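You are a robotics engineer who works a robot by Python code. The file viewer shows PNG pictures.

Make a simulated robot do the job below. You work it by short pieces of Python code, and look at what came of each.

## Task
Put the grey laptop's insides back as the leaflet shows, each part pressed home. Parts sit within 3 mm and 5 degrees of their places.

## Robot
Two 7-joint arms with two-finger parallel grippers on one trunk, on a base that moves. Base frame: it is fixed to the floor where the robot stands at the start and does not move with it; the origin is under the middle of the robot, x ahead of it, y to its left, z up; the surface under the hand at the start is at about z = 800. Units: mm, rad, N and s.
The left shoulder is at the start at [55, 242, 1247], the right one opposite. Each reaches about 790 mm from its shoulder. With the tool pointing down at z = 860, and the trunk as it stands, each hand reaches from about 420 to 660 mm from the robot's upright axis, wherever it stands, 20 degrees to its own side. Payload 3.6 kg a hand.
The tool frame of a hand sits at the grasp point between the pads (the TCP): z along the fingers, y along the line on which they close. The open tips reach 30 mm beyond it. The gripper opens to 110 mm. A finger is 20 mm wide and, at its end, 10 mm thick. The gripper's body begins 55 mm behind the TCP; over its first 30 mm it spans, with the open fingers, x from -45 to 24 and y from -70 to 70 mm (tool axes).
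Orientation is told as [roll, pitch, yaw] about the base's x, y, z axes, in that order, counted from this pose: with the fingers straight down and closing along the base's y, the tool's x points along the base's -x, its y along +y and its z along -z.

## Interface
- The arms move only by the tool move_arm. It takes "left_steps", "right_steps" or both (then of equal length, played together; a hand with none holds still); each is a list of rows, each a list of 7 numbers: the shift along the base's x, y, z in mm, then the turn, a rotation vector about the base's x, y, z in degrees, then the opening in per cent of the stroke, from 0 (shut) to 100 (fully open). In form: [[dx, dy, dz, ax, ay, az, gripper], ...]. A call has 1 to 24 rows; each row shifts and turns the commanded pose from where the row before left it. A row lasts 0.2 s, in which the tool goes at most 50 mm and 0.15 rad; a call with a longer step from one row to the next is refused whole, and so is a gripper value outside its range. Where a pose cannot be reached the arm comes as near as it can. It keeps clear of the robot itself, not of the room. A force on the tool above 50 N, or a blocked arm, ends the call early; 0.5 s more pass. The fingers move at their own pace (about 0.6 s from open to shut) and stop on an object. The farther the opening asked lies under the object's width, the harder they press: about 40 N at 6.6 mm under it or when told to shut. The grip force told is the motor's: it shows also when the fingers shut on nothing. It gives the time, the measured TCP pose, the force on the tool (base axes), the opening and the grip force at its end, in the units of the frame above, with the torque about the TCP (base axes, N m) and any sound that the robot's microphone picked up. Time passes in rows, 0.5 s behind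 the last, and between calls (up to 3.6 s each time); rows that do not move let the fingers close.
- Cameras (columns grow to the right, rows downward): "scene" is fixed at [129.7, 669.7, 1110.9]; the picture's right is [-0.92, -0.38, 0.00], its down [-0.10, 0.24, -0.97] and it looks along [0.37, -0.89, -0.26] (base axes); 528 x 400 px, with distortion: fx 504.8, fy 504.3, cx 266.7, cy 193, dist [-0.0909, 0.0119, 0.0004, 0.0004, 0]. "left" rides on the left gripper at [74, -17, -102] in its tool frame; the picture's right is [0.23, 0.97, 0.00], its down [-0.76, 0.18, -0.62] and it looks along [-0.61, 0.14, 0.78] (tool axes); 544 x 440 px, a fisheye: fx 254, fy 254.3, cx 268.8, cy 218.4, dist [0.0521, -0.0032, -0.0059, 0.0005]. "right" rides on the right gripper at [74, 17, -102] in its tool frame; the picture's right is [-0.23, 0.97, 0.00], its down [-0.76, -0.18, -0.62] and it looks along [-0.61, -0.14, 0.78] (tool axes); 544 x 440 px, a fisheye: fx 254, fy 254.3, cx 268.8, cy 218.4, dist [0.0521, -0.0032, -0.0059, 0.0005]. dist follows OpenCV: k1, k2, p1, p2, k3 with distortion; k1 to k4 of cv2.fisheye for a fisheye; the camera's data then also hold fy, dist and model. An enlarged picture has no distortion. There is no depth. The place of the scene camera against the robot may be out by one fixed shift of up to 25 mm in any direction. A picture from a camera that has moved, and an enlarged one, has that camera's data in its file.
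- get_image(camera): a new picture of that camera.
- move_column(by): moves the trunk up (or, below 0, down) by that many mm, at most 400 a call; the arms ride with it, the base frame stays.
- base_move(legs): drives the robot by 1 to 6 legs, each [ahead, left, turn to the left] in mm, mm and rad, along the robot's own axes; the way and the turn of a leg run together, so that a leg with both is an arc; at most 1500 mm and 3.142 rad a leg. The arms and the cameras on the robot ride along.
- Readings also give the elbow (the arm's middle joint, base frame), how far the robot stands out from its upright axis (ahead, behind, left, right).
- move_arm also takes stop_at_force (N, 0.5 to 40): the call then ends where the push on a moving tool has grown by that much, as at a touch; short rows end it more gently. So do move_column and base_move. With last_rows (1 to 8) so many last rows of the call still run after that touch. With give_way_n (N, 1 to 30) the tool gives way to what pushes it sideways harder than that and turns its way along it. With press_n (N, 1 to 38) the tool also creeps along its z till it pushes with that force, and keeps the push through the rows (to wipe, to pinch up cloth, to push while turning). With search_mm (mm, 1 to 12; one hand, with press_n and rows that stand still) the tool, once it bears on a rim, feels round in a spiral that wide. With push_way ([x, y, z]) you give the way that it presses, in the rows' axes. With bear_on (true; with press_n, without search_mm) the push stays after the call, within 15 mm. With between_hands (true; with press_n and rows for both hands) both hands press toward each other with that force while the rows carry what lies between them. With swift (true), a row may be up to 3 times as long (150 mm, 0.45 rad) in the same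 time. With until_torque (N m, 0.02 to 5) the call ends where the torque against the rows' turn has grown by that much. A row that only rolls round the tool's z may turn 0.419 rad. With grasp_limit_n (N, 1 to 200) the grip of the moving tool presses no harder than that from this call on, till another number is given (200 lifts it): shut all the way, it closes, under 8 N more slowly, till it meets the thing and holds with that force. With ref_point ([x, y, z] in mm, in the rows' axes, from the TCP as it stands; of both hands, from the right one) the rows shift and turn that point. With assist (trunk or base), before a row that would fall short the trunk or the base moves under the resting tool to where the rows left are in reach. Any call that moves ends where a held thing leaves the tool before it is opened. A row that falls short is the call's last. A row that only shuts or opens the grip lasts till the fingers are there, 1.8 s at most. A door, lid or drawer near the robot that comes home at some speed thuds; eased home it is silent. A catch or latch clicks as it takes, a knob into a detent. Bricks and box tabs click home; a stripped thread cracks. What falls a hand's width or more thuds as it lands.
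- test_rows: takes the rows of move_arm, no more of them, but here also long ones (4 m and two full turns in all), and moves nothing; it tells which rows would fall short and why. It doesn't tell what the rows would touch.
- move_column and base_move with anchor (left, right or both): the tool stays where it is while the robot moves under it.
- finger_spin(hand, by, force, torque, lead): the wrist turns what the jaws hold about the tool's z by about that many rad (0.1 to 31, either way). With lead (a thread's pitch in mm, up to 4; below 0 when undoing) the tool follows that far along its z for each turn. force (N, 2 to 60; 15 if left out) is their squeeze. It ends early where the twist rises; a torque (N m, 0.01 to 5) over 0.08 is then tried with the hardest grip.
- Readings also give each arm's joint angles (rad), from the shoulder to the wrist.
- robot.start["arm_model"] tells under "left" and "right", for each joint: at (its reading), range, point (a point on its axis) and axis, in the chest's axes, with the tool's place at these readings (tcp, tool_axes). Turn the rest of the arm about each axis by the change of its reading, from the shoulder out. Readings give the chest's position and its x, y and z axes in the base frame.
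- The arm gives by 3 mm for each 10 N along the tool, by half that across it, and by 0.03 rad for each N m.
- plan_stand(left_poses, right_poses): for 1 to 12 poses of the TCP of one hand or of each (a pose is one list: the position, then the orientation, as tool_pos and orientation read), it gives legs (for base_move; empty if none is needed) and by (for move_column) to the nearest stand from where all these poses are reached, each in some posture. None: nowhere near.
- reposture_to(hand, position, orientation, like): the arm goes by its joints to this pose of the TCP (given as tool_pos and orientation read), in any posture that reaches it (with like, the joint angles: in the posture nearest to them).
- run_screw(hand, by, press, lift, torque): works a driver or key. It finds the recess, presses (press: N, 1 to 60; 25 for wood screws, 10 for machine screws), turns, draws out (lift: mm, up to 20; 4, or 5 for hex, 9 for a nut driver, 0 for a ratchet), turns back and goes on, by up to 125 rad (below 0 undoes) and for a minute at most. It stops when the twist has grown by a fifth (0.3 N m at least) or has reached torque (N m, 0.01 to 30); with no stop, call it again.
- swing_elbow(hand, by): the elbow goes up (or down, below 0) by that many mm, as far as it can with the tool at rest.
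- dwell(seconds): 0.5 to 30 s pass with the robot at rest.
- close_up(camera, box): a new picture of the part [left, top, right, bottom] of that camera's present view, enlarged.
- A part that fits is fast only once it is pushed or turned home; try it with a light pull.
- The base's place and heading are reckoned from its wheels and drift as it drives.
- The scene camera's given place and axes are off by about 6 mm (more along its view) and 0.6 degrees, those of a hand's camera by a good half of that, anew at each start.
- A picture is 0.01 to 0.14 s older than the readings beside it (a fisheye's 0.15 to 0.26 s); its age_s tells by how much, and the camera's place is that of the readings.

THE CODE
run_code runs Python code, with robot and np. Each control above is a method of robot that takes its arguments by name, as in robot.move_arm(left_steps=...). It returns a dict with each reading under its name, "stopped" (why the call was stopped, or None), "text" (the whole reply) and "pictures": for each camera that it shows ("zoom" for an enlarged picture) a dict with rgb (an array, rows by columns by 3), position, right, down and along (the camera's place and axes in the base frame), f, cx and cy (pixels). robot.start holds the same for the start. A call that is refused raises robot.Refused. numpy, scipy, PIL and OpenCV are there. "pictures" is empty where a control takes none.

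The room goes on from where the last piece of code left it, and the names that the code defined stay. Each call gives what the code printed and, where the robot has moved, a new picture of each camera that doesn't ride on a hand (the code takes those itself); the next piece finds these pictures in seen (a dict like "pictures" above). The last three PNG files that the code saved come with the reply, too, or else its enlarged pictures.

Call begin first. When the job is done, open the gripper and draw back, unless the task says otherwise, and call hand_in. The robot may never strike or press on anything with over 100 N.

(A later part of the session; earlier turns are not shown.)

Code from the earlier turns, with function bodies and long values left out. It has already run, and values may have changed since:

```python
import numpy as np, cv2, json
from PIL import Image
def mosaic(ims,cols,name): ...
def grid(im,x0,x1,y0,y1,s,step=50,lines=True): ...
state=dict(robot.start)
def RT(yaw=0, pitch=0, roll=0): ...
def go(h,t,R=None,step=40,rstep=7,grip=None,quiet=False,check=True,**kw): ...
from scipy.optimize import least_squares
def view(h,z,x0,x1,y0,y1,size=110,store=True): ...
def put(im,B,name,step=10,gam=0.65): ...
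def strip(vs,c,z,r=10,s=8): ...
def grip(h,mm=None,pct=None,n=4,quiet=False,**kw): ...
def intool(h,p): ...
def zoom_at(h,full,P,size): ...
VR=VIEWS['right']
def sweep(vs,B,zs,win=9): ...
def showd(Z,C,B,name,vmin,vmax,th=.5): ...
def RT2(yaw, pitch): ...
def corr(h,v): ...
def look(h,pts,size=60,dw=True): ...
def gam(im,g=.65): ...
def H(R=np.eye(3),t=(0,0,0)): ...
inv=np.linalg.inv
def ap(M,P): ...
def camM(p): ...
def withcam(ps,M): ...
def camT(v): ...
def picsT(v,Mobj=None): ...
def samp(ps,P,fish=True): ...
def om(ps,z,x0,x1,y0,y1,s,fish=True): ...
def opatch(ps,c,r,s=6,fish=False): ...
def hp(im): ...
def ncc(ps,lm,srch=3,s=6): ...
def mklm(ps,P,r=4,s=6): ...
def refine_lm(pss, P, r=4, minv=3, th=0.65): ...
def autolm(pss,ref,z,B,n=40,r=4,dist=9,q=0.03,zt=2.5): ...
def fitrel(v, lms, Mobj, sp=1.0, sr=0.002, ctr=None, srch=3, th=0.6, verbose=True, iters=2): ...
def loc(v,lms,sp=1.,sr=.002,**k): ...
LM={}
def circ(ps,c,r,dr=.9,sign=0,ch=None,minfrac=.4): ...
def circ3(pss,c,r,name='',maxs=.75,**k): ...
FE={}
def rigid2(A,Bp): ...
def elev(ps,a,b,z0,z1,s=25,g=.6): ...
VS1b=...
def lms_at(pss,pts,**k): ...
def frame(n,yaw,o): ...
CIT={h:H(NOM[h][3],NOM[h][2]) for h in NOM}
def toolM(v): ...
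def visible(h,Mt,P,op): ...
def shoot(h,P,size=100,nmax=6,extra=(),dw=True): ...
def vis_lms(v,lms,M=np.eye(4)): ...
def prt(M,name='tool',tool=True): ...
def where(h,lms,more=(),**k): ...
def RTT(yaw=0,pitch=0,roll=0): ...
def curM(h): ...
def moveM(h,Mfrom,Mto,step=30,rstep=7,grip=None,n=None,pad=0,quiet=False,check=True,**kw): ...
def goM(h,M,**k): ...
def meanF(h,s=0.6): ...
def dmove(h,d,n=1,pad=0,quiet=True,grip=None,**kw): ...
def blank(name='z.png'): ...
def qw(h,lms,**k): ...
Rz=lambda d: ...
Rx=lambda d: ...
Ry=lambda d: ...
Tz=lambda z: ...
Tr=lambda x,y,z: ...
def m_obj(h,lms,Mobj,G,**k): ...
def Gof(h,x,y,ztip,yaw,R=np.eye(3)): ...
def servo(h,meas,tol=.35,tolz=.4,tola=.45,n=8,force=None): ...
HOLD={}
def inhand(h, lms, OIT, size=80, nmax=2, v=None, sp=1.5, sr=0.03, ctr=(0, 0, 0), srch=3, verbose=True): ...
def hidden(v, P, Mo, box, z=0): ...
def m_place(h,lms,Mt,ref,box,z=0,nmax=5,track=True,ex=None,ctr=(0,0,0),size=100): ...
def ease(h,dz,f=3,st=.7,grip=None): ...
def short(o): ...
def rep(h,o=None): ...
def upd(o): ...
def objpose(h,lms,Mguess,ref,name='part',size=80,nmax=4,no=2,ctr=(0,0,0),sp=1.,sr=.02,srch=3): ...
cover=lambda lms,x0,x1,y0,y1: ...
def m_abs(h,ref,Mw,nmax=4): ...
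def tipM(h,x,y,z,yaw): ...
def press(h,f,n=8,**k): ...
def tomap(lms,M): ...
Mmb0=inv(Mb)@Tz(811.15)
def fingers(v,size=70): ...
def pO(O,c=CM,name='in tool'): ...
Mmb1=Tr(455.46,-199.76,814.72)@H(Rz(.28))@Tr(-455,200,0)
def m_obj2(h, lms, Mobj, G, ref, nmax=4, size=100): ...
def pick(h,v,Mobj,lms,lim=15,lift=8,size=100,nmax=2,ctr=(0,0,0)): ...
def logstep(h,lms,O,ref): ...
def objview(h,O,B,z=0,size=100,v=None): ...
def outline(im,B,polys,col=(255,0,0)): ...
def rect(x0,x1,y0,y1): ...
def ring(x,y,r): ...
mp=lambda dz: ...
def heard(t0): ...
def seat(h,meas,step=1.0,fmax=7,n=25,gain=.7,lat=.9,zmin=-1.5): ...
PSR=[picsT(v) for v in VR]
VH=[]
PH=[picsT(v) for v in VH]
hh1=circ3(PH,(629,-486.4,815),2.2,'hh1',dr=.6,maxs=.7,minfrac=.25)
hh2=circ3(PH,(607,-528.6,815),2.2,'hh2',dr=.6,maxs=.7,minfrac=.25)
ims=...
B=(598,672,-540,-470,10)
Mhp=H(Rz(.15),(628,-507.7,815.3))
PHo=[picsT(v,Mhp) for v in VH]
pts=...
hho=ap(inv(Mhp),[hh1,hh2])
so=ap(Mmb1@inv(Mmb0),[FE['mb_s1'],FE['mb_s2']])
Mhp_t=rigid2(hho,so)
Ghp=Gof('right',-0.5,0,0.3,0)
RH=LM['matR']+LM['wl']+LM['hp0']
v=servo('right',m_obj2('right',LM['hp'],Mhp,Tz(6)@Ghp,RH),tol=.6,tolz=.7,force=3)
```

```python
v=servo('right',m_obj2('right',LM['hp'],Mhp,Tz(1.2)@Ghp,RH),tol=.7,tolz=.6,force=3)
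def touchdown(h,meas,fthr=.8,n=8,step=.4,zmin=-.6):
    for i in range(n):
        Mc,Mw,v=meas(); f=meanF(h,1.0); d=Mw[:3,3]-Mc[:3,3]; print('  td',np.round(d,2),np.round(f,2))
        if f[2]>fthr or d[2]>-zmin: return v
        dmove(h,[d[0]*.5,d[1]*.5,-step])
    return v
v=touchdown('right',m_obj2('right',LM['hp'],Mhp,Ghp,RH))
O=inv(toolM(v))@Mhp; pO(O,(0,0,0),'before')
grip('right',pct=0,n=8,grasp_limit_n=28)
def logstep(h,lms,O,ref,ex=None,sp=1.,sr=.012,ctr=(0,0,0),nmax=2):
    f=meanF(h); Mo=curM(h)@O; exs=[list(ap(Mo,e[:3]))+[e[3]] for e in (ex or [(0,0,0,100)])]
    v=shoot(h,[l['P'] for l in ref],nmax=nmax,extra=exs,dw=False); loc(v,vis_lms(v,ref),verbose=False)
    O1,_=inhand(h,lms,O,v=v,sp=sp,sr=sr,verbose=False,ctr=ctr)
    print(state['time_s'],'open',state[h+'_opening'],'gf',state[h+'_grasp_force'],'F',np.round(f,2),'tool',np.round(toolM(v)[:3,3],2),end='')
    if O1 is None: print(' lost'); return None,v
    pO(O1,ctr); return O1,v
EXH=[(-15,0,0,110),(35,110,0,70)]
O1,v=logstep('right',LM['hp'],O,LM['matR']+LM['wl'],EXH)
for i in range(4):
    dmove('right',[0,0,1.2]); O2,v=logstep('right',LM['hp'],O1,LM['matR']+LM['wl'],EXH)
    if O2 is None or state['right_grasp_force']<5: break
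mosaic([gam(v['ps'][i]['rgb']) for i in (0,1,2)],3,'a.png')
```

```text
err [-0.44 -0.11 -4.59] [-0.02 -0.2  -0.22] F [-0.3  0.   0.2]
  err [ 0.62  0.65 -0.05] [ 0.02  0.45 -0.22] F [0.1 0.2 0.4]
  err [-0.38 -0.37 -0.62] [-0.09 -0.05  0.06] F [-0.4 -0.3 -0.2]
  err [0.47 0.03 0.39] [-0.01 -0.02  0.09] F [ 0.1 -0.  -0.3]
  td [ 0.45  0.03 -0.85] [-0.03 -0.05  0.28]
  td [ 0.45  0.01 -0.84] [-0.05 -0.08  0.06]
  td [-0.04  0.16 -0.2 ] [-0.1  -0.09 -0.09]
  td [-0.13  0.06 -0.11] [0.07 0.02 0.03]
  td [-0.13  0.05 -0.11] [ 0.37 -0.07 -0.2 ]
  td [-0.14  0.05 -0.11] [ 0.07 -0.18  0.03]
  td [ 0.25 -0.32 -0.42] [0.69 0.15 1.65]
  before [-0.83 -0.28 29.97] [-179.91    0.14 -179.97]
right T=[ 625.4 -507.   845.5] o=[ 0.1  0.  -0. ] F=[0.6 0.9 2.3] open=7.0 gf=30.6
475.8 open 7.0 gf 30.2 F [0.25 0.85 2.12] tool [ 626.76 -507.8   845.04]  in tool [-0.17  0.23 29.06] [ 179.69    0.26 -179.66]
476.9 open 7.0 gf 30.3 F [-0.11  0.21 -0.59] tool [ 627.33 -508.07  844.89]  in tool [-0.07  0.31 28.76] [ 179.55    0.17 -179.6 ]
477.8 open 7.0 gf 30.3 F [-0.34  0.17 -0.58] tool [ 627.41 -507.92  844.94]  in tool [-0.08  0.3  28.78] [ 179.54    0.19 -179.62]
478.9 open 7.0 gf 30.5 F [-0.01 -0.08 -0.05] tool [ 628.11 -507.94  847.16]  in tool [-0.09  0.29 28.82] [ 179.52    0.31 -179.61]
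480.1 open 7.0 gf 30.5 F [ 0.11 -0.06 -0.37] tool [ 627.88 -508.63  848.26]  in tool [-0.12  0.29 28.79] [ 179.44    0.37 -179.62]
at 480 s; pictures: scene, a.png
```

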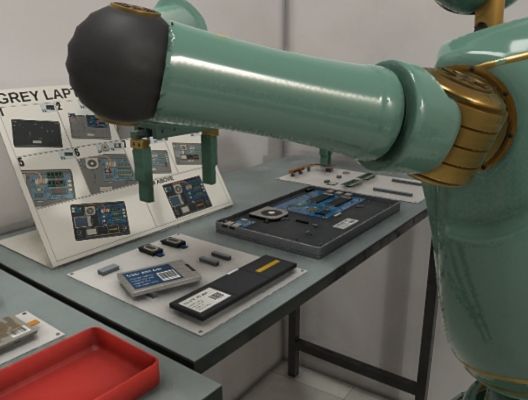

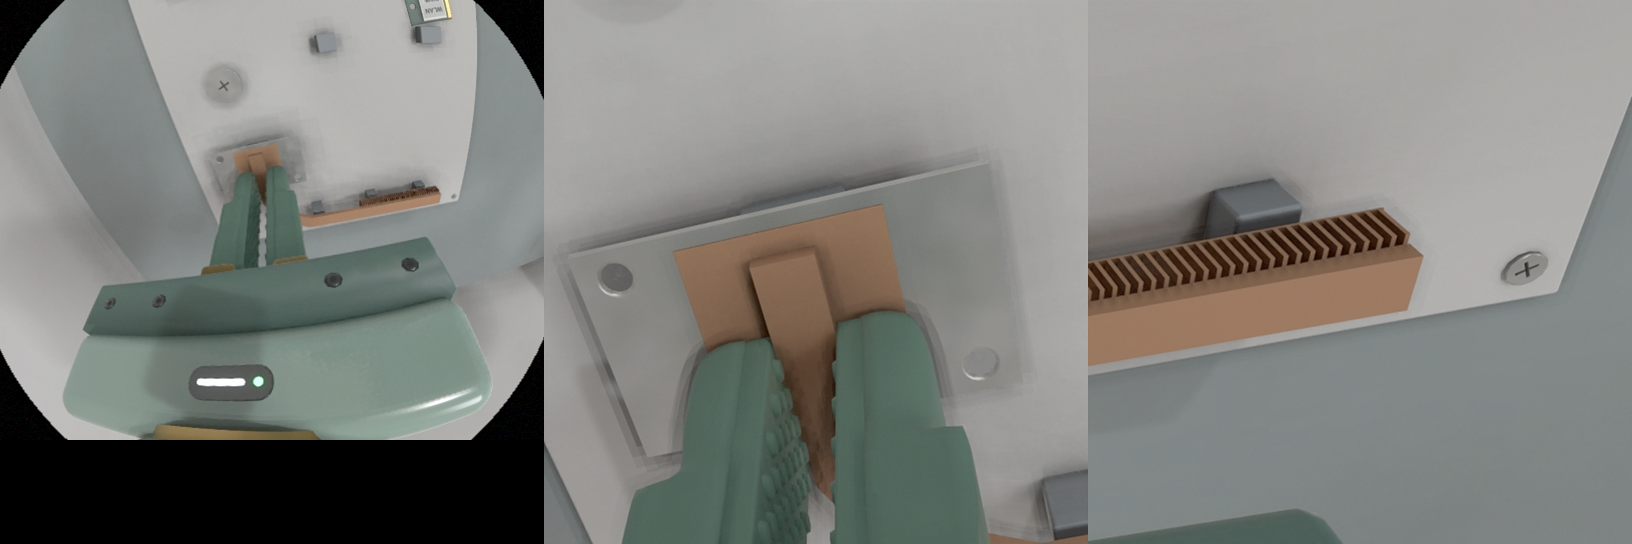

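```python
dmove('right',[0,0,5],n=3); upd(robot.dwell(seconds=3))
O2,v=logstep('right',LM['hp'],O2,LM['matR']+LM['wl'],EXH)
def shiftz(h,O,z,ctr=(0,0,0)):
    # slide along the camera ray so that ctr has tool z
    c=CIT[h][:3,3]; p=ap(O,ctr); q=c+(p-c)*(z-c[2])/(p[2]-c[2]); O=O.copy(); O[:3,3]+=q-p; return O
Oh=shiftz('right',O2,29.2); pO(Oh,(0,0,0))
ps,_=objview('right',Oh,None,v=v)
B=(-30,10,-30,30,14)
a=outline(gam(om(ps,-.1,*B)),B,[ring(*hho[0][:2],2.1),ring(*hho[1][:2],2.1),rect(-23.7,2.3,-13,13)])
B2=(20,45,85,130,14); b=outline(gam(om(ps,2.8,*B2)),B2,[rect(31.5,39.5,80,122)])
mosaic([a,b],2,'a.png')
print(circ(ps,(.4,21.3,-.1),2.2,dr=.7,minfrac=.2),circ(ps,(-21.6,-20.9,-.1),2.2,dr=.7,minfrac=.2),hho)
```

```text
484.8 open 7.0 gf 30.1 F [ 0.4   0.53 -0.31] tool [ 627.63 -508.2   853.75]  in tool [-0.09  0.29 28.74] [ 179.36    0.57 -179.64]
  in tool [-0.36  0.21 29.2 ] [ 179.36    0.57 -179.64]
(array([ 0.15260942, 20.80115244, -0.1       ]), np.float64(2.220878931036223), np.float64(0.5694444444444444)) (array([-21.4007719 , -21.07240816,  -0.1       ]), np.float64(2.06885958652432), np.float64(0.7638888888888888)) [[  0.42061444  21.31111993  -0.3623288 ]
 [-21.58572368 -20.93562817  -0.30989777]]
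at 485 s; pictures: scene, a.png
```

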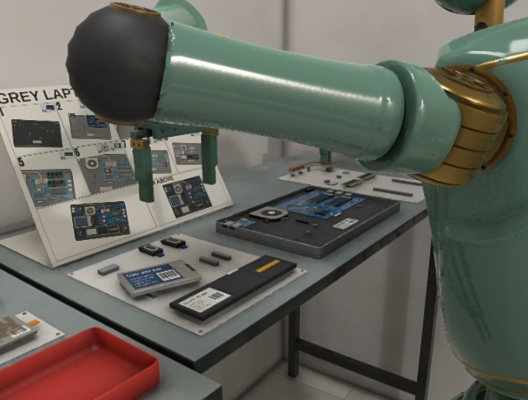

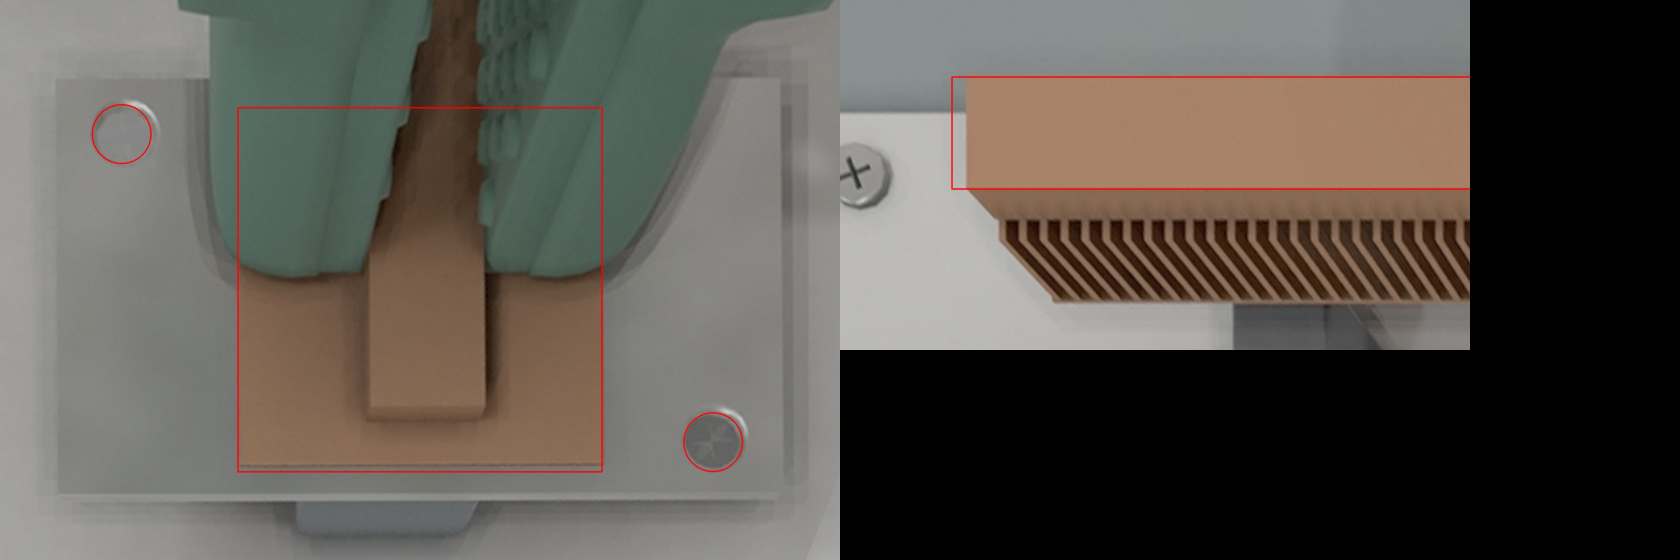

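```python
B2=(22,45,105,128,14)
ims=[outline(gam(om(p,2.8,*B2)),B2,[rect(31.5,39.5,80,122)]) for p in (PHo[0],PHo[1],PHo[2],PHo[4],ps)]
B=(-28,-14,-28,18,7)
ims+=[outline(gam(om(p,0,*B)),B,[ring(*hho[1][:2],2.1),rect(-23.7,2.3,-13,13)]) for p in (PHo[0],PHo[1],PHo[2],PHo[4],ps)]
mosaic(ims,5,'a.png')
```

```text
at 485 s; pictures: a.png
```

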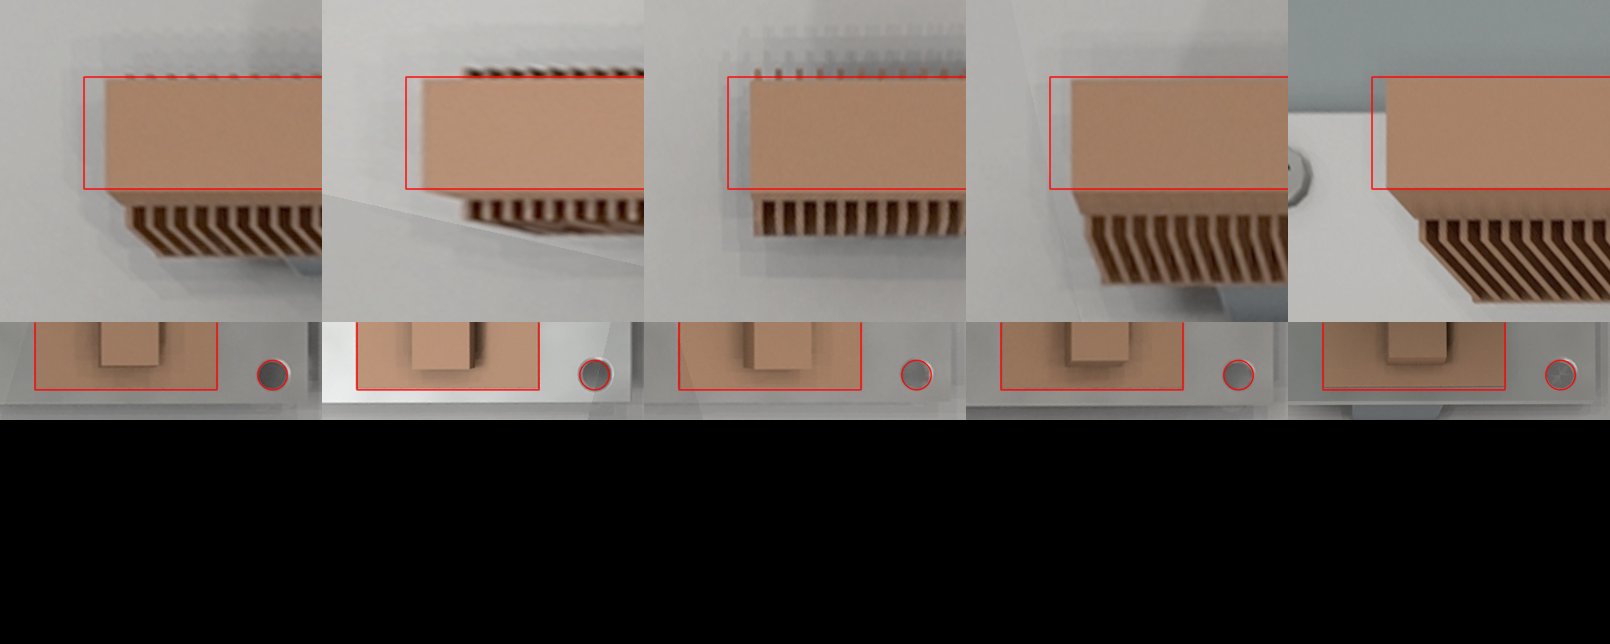

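```python
Oh2=Oh@H(Rx(.25)); pO(Oh2,(0,0,0)); HOLD['right']=Oh2
dmove('right',[0,0,20],n=3)
goM('right',Tz(25)@Mhp_t@inv(Oh2),step=15)
HB=(-26,42,-27,122)
REF=LM['shell']+LM['pb_in']+LM['mb_in']
mp=lambda dz:m_place('right',LM['hp'],Tz(dz)@Mhp_t,REF,HB,ex=EXH,track=False,nmax=3)
v=servo('right',mp(13),tol=.5,tolz=.8,tola=.35)
O3,_=inhand('right',LM['hp'],O2,v=v,sp=1,sr=.012,verbose=False); pO(O3,(0,0,0)); pO(O2,(0,0,0)); print(len(v['last'][0]))
mosaic([gam(v['ps'][i]['rgb']) for i in (0,1,2)],3,'a.png')
```

```text
in tool [-0.36  0.21 29.2 ] [ 179.61    0.57 -179.64]
right T=[ 489.7 -157.3  874. ] o=[0.2 0.2 0.5] F=[-0.2  0.1 -0.2] open=7.0 gf=30.3
  err [  0.84  -1.11 -13.69] [-0.03  0.29  0.22] F [ 0.4  0.3 -0.5]
  err [-0.08  0.86  0.66] [-0.01  0.21  0.19] F [ 0.3 -0.2 -0.4]
  err [-0.53 -0.18 -0.69] [ 0.36 -0.4  -0.29] F [ 0.3  0.2 -0.6]
  err [-0.13  0.69  0.16] [-0.31 -0.26  0.19] F [-0.3  0.2 -0.5]
  err [-0.01 -0.2  -0.06] [0.12 0.1  0.21] F [ 0.1  0.4 -0.4]
  in tool [-0.8  -0.04 29.52] [ 179.18    1.   -179.29]
  in tool [-0.09  0.29 28.74] [ 179.36    0.57 -179.64]
53
at 496 s; pictures: scene, a.png
```

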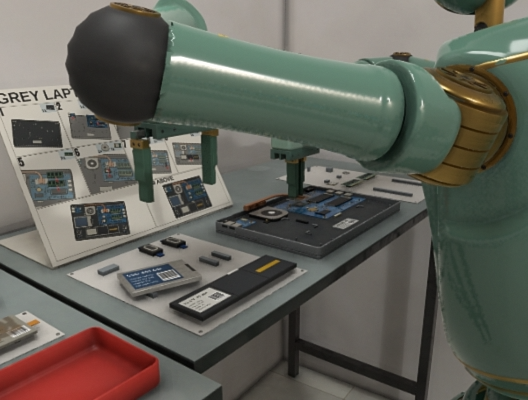

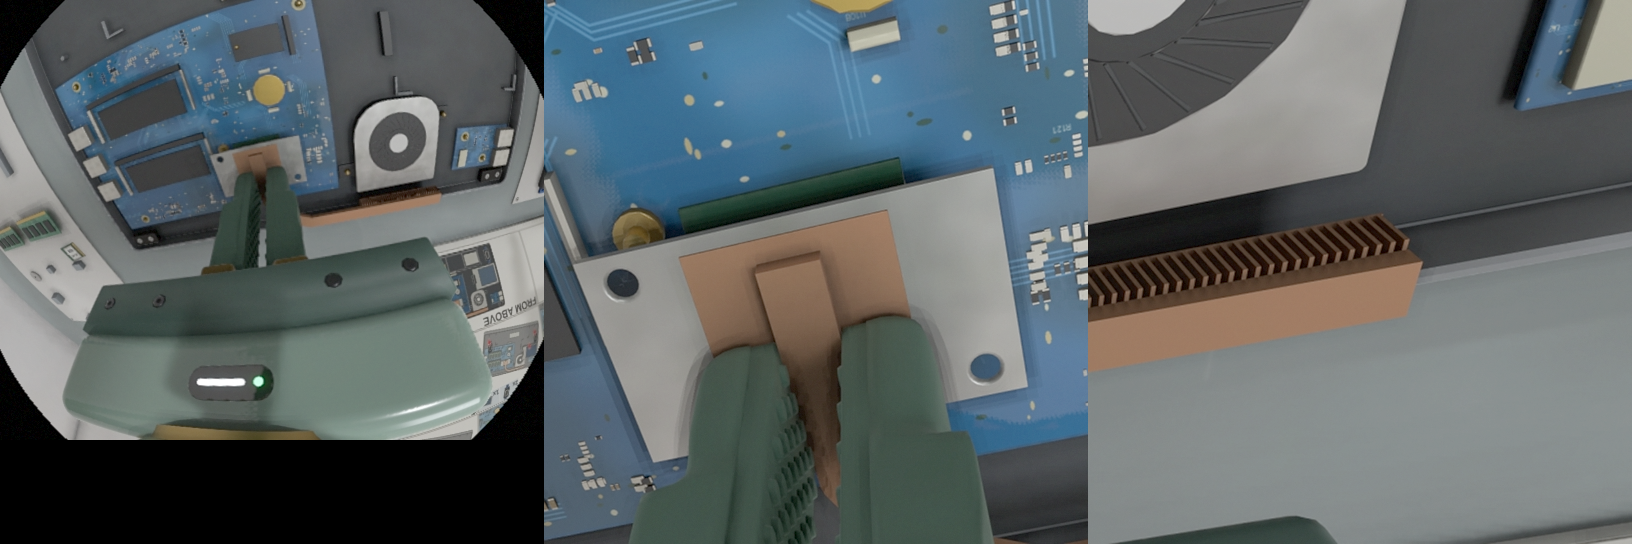

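```python
v=seat('right',mp(6),step=2,fmax=1.5,zmin=0.8,n=8)
v=seat('right',mp(0),step=1,fmax=5,lat=.7)
prt(v['obj'],'part',False)
mosaic([gam(v['ps'][i]['rgb']) for i in (0,1,2)],3,'a.png')
```

```text
d [ 0.03 -0.34 -7.08] [0.12 0.09 0.18] F [-0.1  0.3 -0.5] gf 30.0
  d [ 0.17  0.16 -5.31] [ 0.14 -0.03  0.2 ] F [-0.3  0.4 -0.6] gf 30.5
  d [ 0.34 -0.09 -3.77] [ 0.15 -0.06  0.2 ] F [-0.1  0.1 -0.1] gf 30.1
  d [ 0.57  0.06 -1.59] [0.13 0.06 0.19] F [-0.2 -0.1 -0.1] gf 30.3
  d [-0.8  -1.13  0.53] [ 0.15 -0.01  0.21] F [ 0.1  0.2 -0. ] gf 30.4
  d [-0.76 -1.15 -5.52] [ 0.15 -0.01  0.2 ] F [ 0.1 -0.3 -0.2] gf 29.7
  d [ 0.19  0.64 -5.04] [0.14 0.01 0.21] F [-0.4  0.2 -0.3] gf 29.6
  d [ 0.03 -0.24 -4.36] [0.12 0.06 0.2 ] F [ 0.2 -0.2 -0.6] gf 30.0
  d [ 0.26  0.3  -3.59] [0.12 0.05 0.2 ] F [ 0.3 -0.1 -0.4] gf 30.4
  d [-0.19  0.11 -1.85] [0.11 0.04 0.22] F [-0.4  0.7 -0.1] gf 29.6
  d [ 0.03  0.18 -1.28] [0.04 0.07 0.23] F [0.2 1.5 0.2] gf 30.0
   ##  heard : snap
  d [ 0.35 -0.26 -0.54] [0.06 0.05 0.23] F [-2.1  1.  -0.5] gf 30.2
  part [ 491.53 -158.1   818.36] [-0.06 -0.05 -0.06]
at 508 s; pictures: scene, a.png
```

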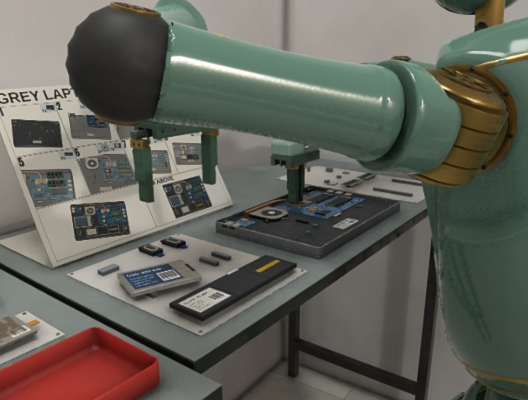

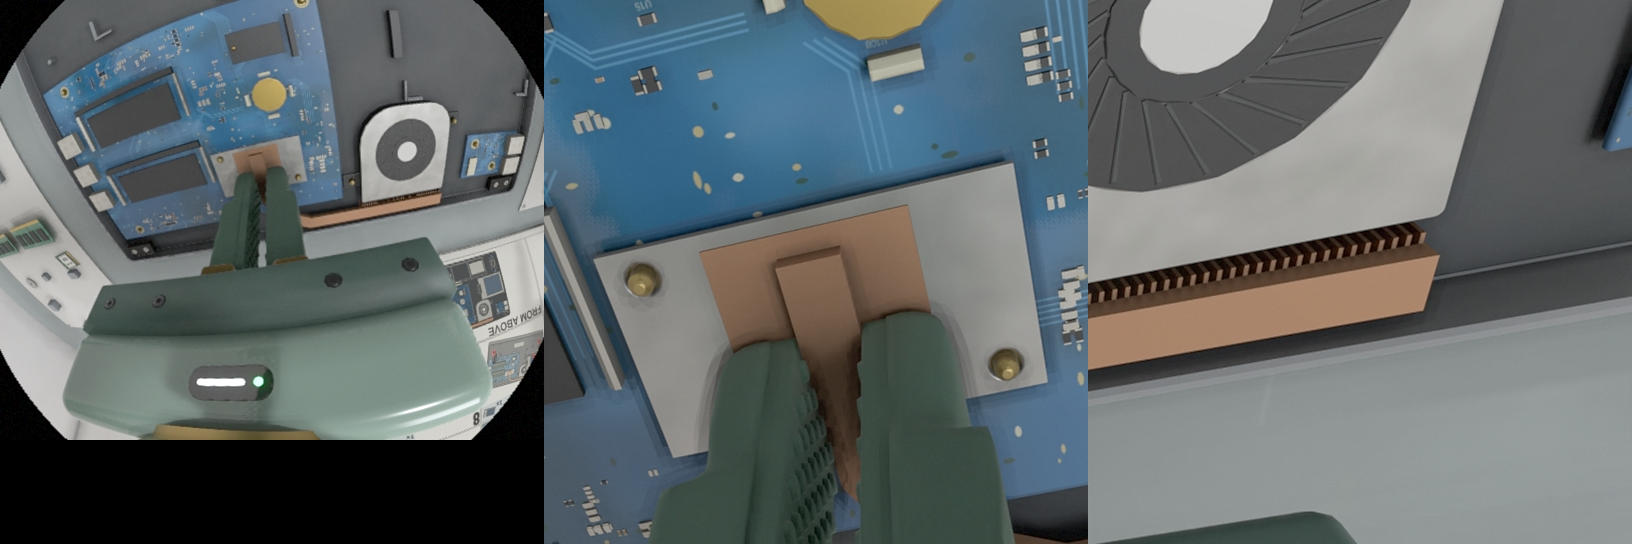

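```python
grip('right',12,n=3)
press('right',8,n=8); v=where('right',LM['mb_in'],nmax=2)
dmove('right',[0,0,12],n=4); dmove('right',[0,0,50],n=3,quiet=False); grip('right',pct=100,quiet=True)
LM['mb_in']=cover(LM['mb_in'],462,520,-188,-128); REF=LM['shell']+LM['pb_in']+LM['mb_in']
Mhp1,v=objpose('right',LM['hp'],Tz(.5)@Mhp_t,REF,size=100,no=3,sr=.005)
# look at sockets from straight above
VK=[]
for tt in ([535,-240,905],[490,-240,905]):
    go('right',tt,RT(0),quiet=True); v=view('right',816,395,500,-275,-115,size=90,store=False); corr('right',v); loc(v,vis_lms(v,REF)); VK.append(v); print(camT(v)[:3,3])
PK=[picsT(v,Mmb1) for v in VK]
B=(450,495,-264,-183,14); a=grid(gam(om(PK[0],3.2,*B)),*B,step=5,lines=False)
B=(405,450,-264,-183,14); b=grid(gam(om(PK[1],3.2,*B)),*B,step=5,lines=False)
mosaic([a,b],1,'a.png')
```

```text
right T=[ 492.5 -156.9  846.5] o=[0.3 0.3 0.7] F=[-1.   0.  -0.1] open=11.9 gf=0.1
right T=[ 492.3 -156.9  846.4] o=[0.2 0.3 0.8] F=[ 2.2 -1.   7.5] open=12.0 gf=0.4
  fit n=22/22 med=0.03 dx= [-0.85 -0.32  0.11] drot(deg) [-0.02 -0.03  0.11]
  tool [ 492.57 -159.09  847.31] [0.29 0.22 0.58]
right T=[ 492.4 -158.2  907.2] o=[0.3 0.4 0.7] F=[-0.   0.4  0.8] open=11.9 gf=0.0
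  fit n=73/78 med=0.07 dx= [-0.73  0.55  0.33] drot(deg) [-0.18  0.03  0.14]
  fit n=7/8 med=0.14 dx= [ 0.19  0.02 -0.78] drot(deg) [-0.01  0.11 -0.18]
  part [ 492.04 -158.31  817.54] [-0.01  0.11 -0.  ]
  cam in tool [ 73.11  15.49 -99.8 ] [-0.6073 -0.1408  0.7819] 6
  fit n=44/45 med=0.04 dx= [-1.23  0.58  0.32] drot(deg) [0.01 0.01 0.26]
[ 459.46020549 -220.73409868 1009.82602049]
  cam in tool [  72.75   15.64 -101.6 ] [-0.6073 -0.1399  0.7821] 7
  fit n=61/65 med=0.05 dx= [ 0.55 -0.09  0.13] drot(deg) [0.03 0.12 0.22]
[ 415.30218885 -221.67526232 1005.01798358]
at 518 s; pictures: scene, a.png
```

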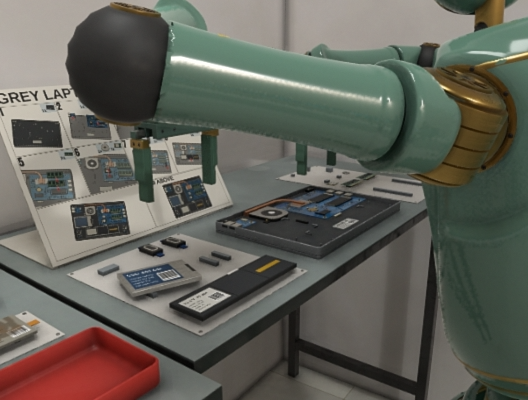

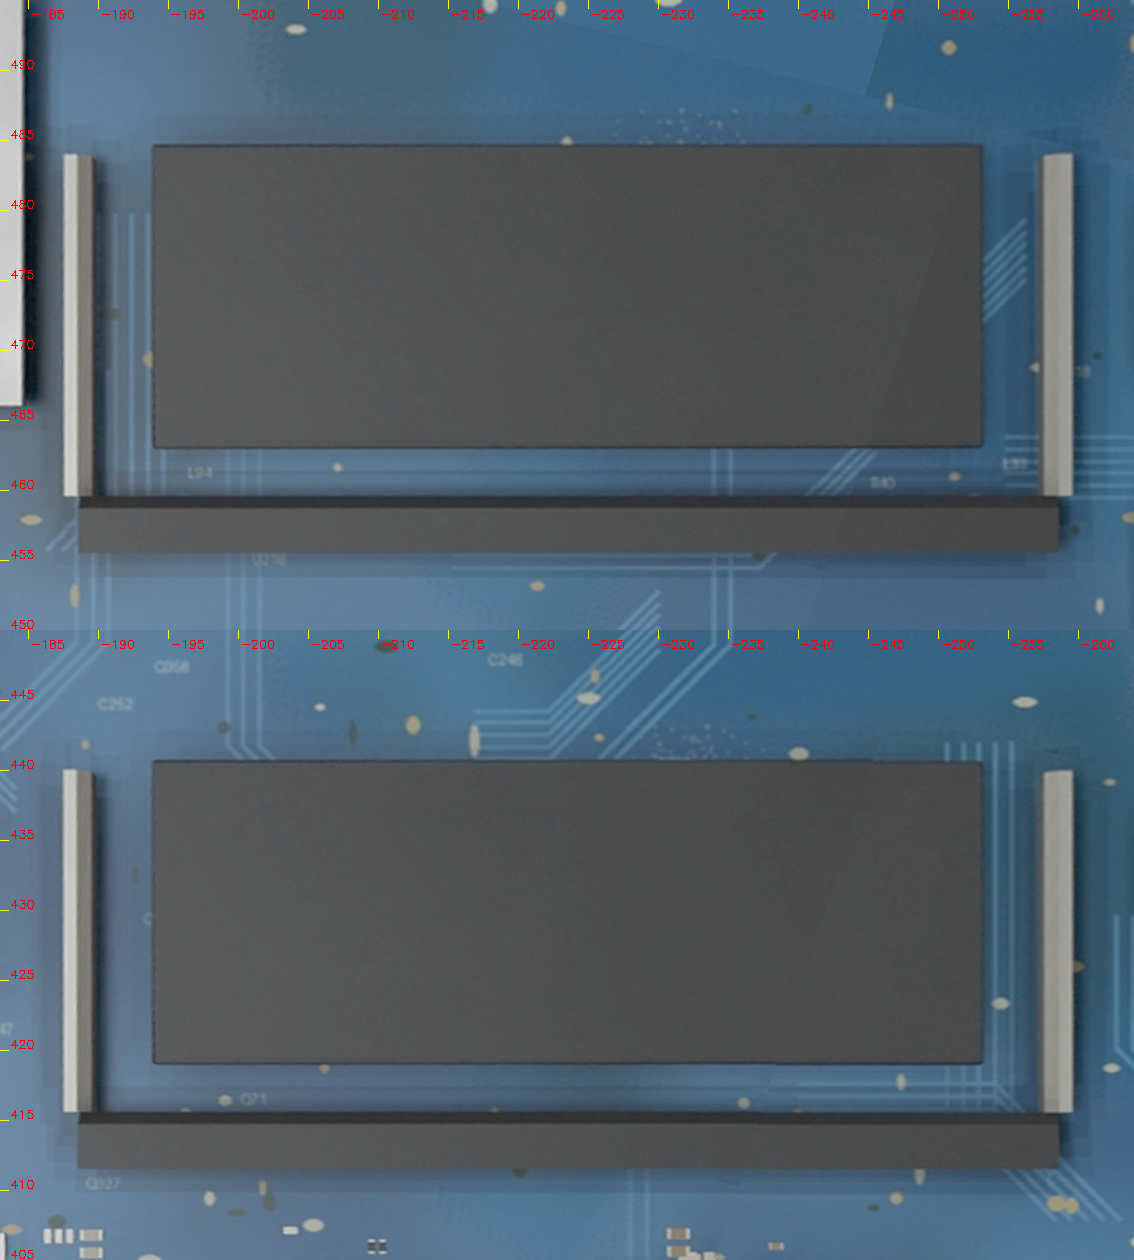

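```python
def edgepts(ps,a,b,z,th,dr=1.2,ch=None,fr=.8,skip=None):
    # silhouette points of a box |x|<a,|y|<b, top z, thickness th, in object frame; returns list (axis,sign,xy)
    c=ps[0]['position']; out=[]
    for ax,sg in ((0,1),(0,-1),(1,1),(1,-1)):
        d=(a,b)[ax]; L=(b,a)[ax]*fr; zz=z-th if (c[ax]-sg*d)*sg>0 else z
        t=np.arange(-L,L,.12); n=np.arange(-dr-.5,dr+.5,.04)
        P=np.zeros((len(t),len(n),3)); P[...,ax]=sg*(d+n)[None]; P[...,1-ax]=t[:,None]; P[...,2]=zz
        im=samp(ps,P,False).astype(np.float32); bad=(im.max(-1)==0).any(1)
        g=np.log(im+10); g=cv2.GaussianBlur(g,(0,0),sigmaX=2,sigmaY=4)
        gr=np.linalg.norm(np.gradient(g,axis=1),axis=2) if ch is None else np.gradient(g@np.array(ch,np.float32),axis=1)
        gr[:,:12]=0; gr[:,-12:]=0; k=gr.argmax(1)
        for i in range(4,len(t),12):
            if bad[i] or (skip and skip(P[i,k[i]])): continue
            out.append((ax,sg,P[i,k[i],:2]))
    return out
def rectfit(vs,M,a,b,z,th,free=True,tool=False,**k):
    for it in range(2):
        E=[]
        for v in vs:
            if tool: v=dict(v); v['M']=CIT[v['h']]
            E+=edgepts(picsT(v,M),a,b,z,th,dr=1.2 if it==0 else .6,**k)
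        ax=np.array([e[0] for e in E]); sg=np.array([e[1] for e in E]); X=np.array([e[2] for e in E])
        def f(p):
            c,s=np.cos(p[2]),np.sin(p[2]); q=(X-p[:2])@np.array([[c,-s],[s,c]])
            return np.r_[q[np.arange(len(q)),ax]*sg-np.where(ax==0,p[3],p[4]),(p[3]-a)*(0 if free else 100),(p[4]-b)*(0 if free else 100)]
        s=least_squares(f,[0,0,0,a,b],loss='soft_l1',f_scale=.1); s=least_squares(f,s.x,loss='cauchy',f_scale=.08); p=s.x; r=s.fun[:-2]
        M=M@H(Rz(np.degrees(p[2])),(p[0],p[1],0)); a,b=p[3:]
    print('  rect %.2f x %.2f'%(2*a,2*b),'inl',[int(((abs(r)<.15)&(ax==i)&(sg==j)).sum()) for i,j in((0,1),(0,-1),(1,1),(1,-1))],'of',len(r)); return M
GRN=(1,-1.5,.5)
vsr=[VR[i] for i in (0,1,2,3,4,5)]
Mr1=rectfit(vsr,H(Rz(0),(491.2,-408.8,810.85)),15,33.8,0,1.2,ch=(0,0,1)); prt(Mr1,'ram1',False)
Mr2=rectfit(vsr,H(Rz(1.6),(494,-493.7,810.85)),15,33.8,0,1.2,ch=(0,0,1)); prt(Mr2,'ram2',False)
Mwl=rectfit(vsr+VH[2:4],H(Rz(9.5),(537.2,-393.3,803.7)),11,15,0,.9,ch=(1,1,1)); prt(Mwl,'wl',False)
B=(-18,18,-37,37,11)
ims=[outline(gam(om(picsT(VR[1],M),0,*B)),B,[rect(-15,15,-33.8,33.8)]) for M in (Mr1,Mr2)]
ims+=[outline(gam(om(picsT(v,Mwl),0,*B)),B,[rect(-11,11,-15,15)]) for v in (VR[1],VH[3])]
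mosaic(ims,2,'a.png')
mosaic([elev(picsT(VS1b,Mr1),(-15,36),(-15,11),-9,4),elev(picsT(VS1b,Mwl),(12,15),(-13,15),-4,9)],2,'b.png')
```

```text
rect 30.41 x 68.57 inl [182, 114, 102, 57] of 660
  ram1 [ 491.42 -408.71  810.85] [0.   0.   0.34]
  rect 30.45 x 67.37 inl [149, 84, 95, 44] of 660
  ram2 [ 494.5  -494.23  810.85] [0.   0.   1.65]
  rect 21.55 x 29.91 inl [109, 119, 96, 96] of 464
  wl [ 538.21 -392.05  803.7 ] [0.   0.   9.56]
at 518 s; pictures: a.png, b.png
```

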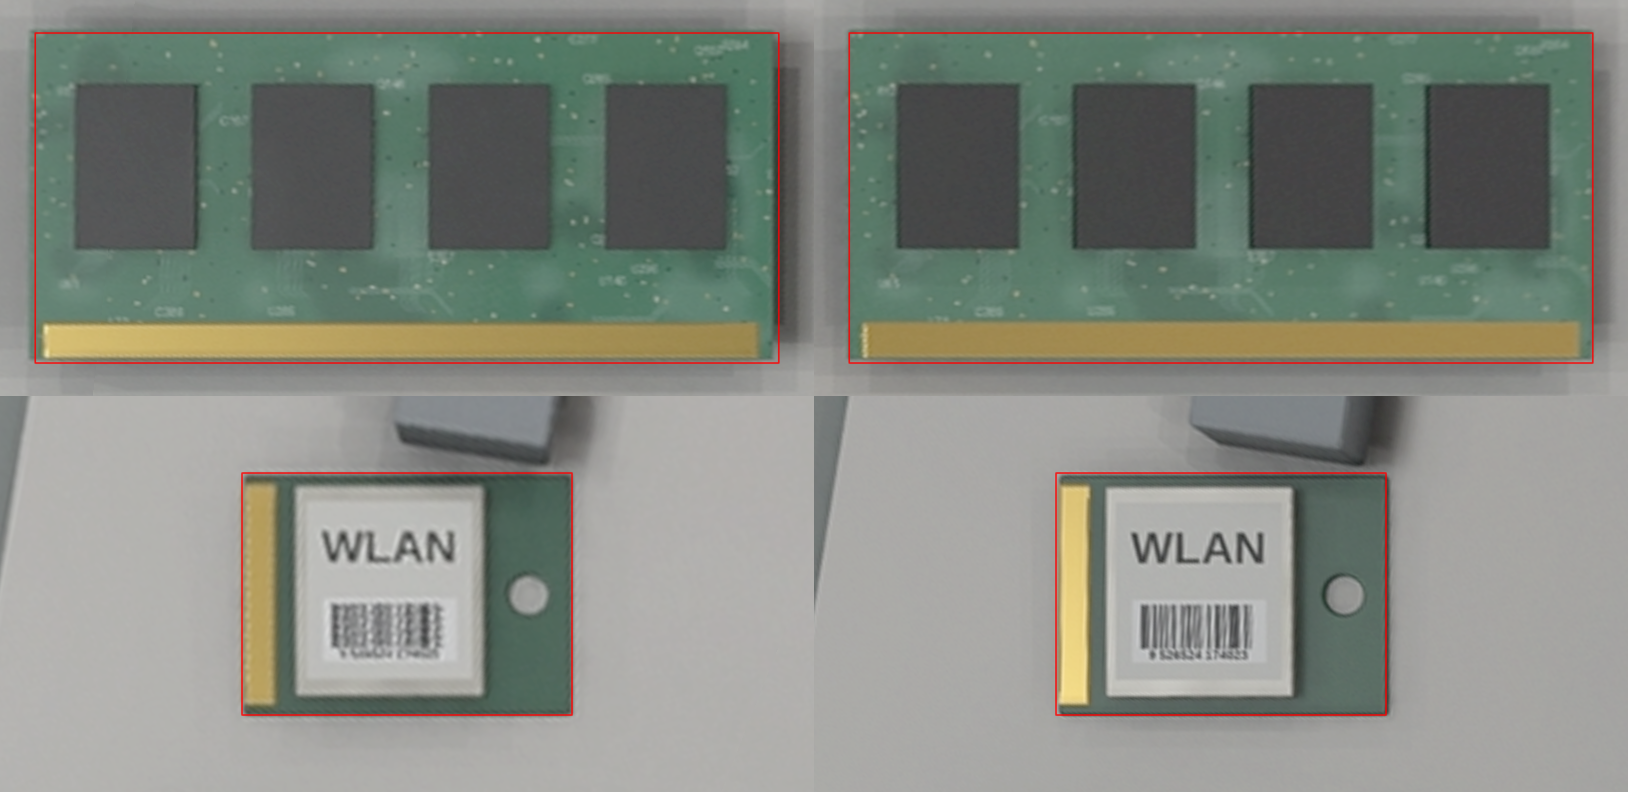

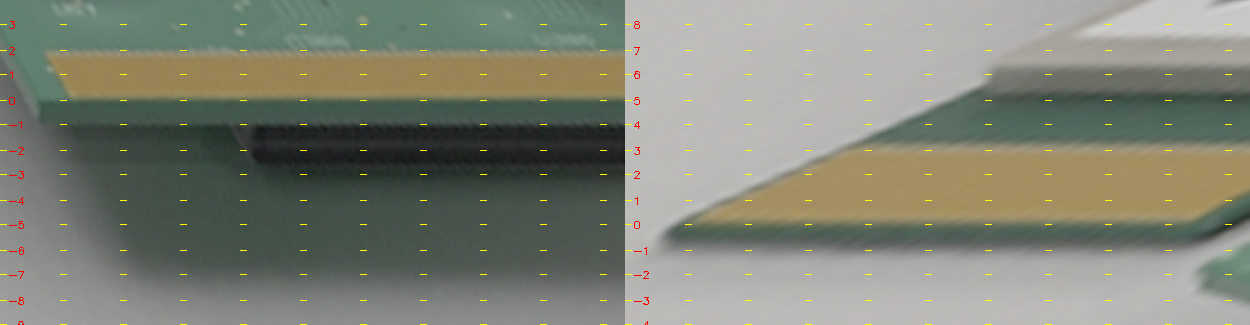

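```python
Mr1=Mr1@Tr(.22,.5,0); Mr2=Mr2@Tr(.25,0,0)
def ramlms(M):
    PP=[picsT(v,M) for v in vsr+VH[2:4]]
    pts=[(12.7,y,0) for y in np.arange(-30,31,5.)]+[(-8,y,0) for y in np.arange(-30,31,5.)]+[(x,y,0) for x in(-2,3,8) for y in(-16,0,16)]
    out=[refine_lm(PP,p,2.0 if p[0] in (12.7,-8) else 1.8,minv=4) for p in pts]
    out=[o for o in out if o and abs(o['P'][2])<.25]
    out+=[o for o in (refine_lm(PP,(-12.3,s*31.5,0),2.2) for s in(-1,1)) if o]
    print(len(out),np.round([o['P'][2] for o in out],2)); return out
LM['r1']=ramlms(Mr1); LM['r2']=ramlms(Mr2)
Gr=Gof('right',0,0,-2.1,90)
go('right',[490,-300,900],RT(45),grip=38/1.1,quiet=True)
goM('right',Tz(40)@Mr1@Gr)
RR=LM['matR']+LM['wl']
v=servo('right',m_obj2('right',LM['r1'],Mr1,Tz(6)@Gr,RR+tomap(LM['r2'],Mr2)),tol=.6,tolz=.7)
v=servo('right',m_obj2('right',LM['r1'],Mr1,Gr,RR+tomap(LM['r2'],Mr2)),tol=.5,tolz=.3,force=3)
print(len(v['last'][0]),np.median(v['last'][1]))
mosaic([gam(v['ps'][0]['rgb'])]+fingers(v),3,'a.png')
```

```text
35 [-0.06 -0.01  0.1  -0.11 -0.03 -0.01  0.02 -0.05  0.07  0.04 -0.03 -0.11 -0.11 -0.07 -0.06 -0.08 -0.04 -0.04 -0.05 -0.03  0.   -0.04 -0.05 -0.02 -0.05 -0.02
 -0.01 -0.07 -0.04  0.02 -0.07 -0.05 -0.03  0.16  0.07]
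37 [-0.2  -0.21 -0.21 -0.22 -0.01  0.19 -0.02  0.02 -0.12 -0.1  -0.   -0.09 -0.09 -0.14 -0.12 -0.11 -0.1  -0.09 -0.09 -0.11 -0.12 -0.11 -0.09 -0.09 -0.09 -0.08
 -0.08 -0.19 -0.12 -0.12 -0.18 -0.17 -0.13 -0.17 -0.12  0.    0.  ]
right T=[ 490.2 -407.6  877.4] o=[ 0.1 -0.4 90.2] F=[-0.8  0.2 -0.3] open=37.8 gf=0.0
  err [ -1.3    1.99 -34.64] [-0.31 -0.09  0.26] F [-0.3  0.1  0.3]
  err [ 0.75  0.32 -0.27] [-0.38 -0.1   0.27] F [-0.4  0.6 -0. ]
  err [-0.29  0.4  -0.16] [-0.01  0.17 -0.23] F [-0.1 -0.3  0.5]
  err [-0.27  0.39 -6.18] [-0.01  0.18 -0.23] F [-0.2  0.  -0.2]
  err [-0.44  0.28 -0.31] [ 0.06  0.17 -0.21] F [-0.1 -0.1 -0.4]
  err [-0.14  0.18 -0.07] [0.06 0.13 0.29] F [-0.1 -0.1 -0.1]
50 0.03603630577713571
at 529 s; pictures: scene, a.png
```

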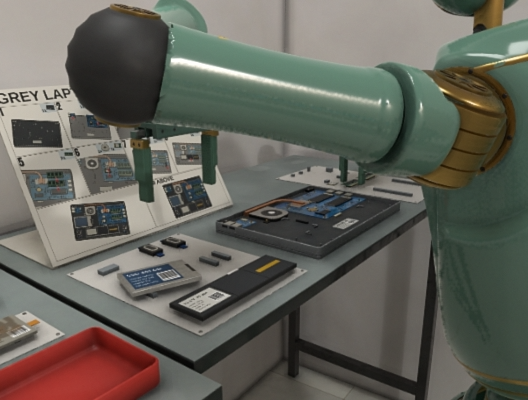

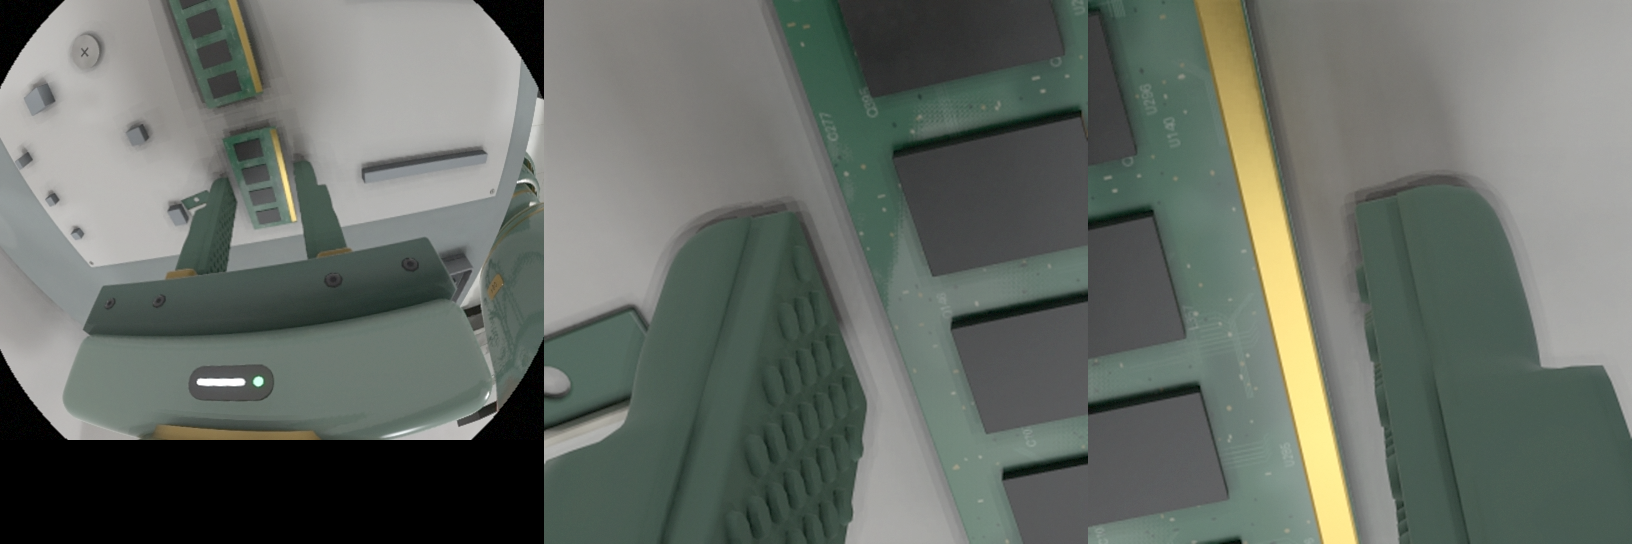

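```python
def liftcheck(h,v,Mobj,lms,ref,lim,ex,steps=(1.5,1.5,4),ctr=(0,0,0),sp=1.,sr=.012):
    O=inv(toolM(v))@Mobj; pO(O,ctr,'before')
    grip(h,pct=0,n=9,grasp_limit_n=lim)
    O1,v=logstep(h,lms,O,ref,ex,ctr=ctr,sp=sp,sr=sr)
    for s in steps:
        dmove(h,[0,0,s],n=int(np.ceil(s/1.5))); O2,v=logstep(h,lms,O1,ref,ex,ctr=ctr,sp=sp,sr=sr)
        if O2 is None or state[h+'_grasp_force']<5: raise Exception('lost')
    upd(robot.dwell(seconds=3)); O2,v=logstep(h,lms,O1,ref,ex,ctr=ctr,sp=sp,sr=sr)
    if O2 is None or state[h+'_grasp_force']<5: raise Exception('lost')
    HOLD[h]=O2; return v
EXR=[(0,-18,0,85),(0,14,0,75)]
v=liftcheck('right',v,Mr1,LM['r1'],RR+tomap(LM['r2'],Mr2),18,EXR)
ps,_=objview('right',HOLD['right'],None,v=v); B=(-18,18,-37,37,14)
Image.fromarray(outline(gam(om(ps,0,*B)),B,[rect(-15,15,-33.8,33.8)])).save('a.png')
```

```text
before [-0.21  0.2  27.22] [-179.94   -0.13  -90.29]
right T=[ 490.8 -406.9  838.3] o=[-0.1  0.  90.1] F=[1.1 0.3 1.4] open=29.4 gf=15.8
531.5 open 29.4 gf 14.5 F [0.15 1.06 2.05] tool [ 491.4  -408.24  838.86]  in tool [-0.02  0.37 27.68] [179.71   0.01 -90.01]
532.5 open 29.4 gf 15.1 F [-0.02  0.08 -0.04] tool [ 491.94 -407.6   839.21]  in tool [-0.03  0.37 27.68] [179.71   0.04 -90.01]
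533.8 open 29.4 gf 15.0 F [-0.28  0.1   0.04] tool [ 491.64 -407.46  841.32]  in tool [-0.04  0.37 27.71] [179.7    0.05 -90.01]
535.2 open 29.4 gf 15.4 F [ 0.2 -0.1  0. ] tool [ 491.06 -407.93  845.25]  in tool [-0.06  0.35 27.77] [179.85  -0.08 -90.06]
538.8 open 29.4 gf 15.2 F [0.15 0.34 0.08] tool [ 491.06 -407.9   845.22]  in tool [-0.05  0.35 27.76] [179.85  -0.09 -90.06]
at 539 s; pictures: scene, a.png
```

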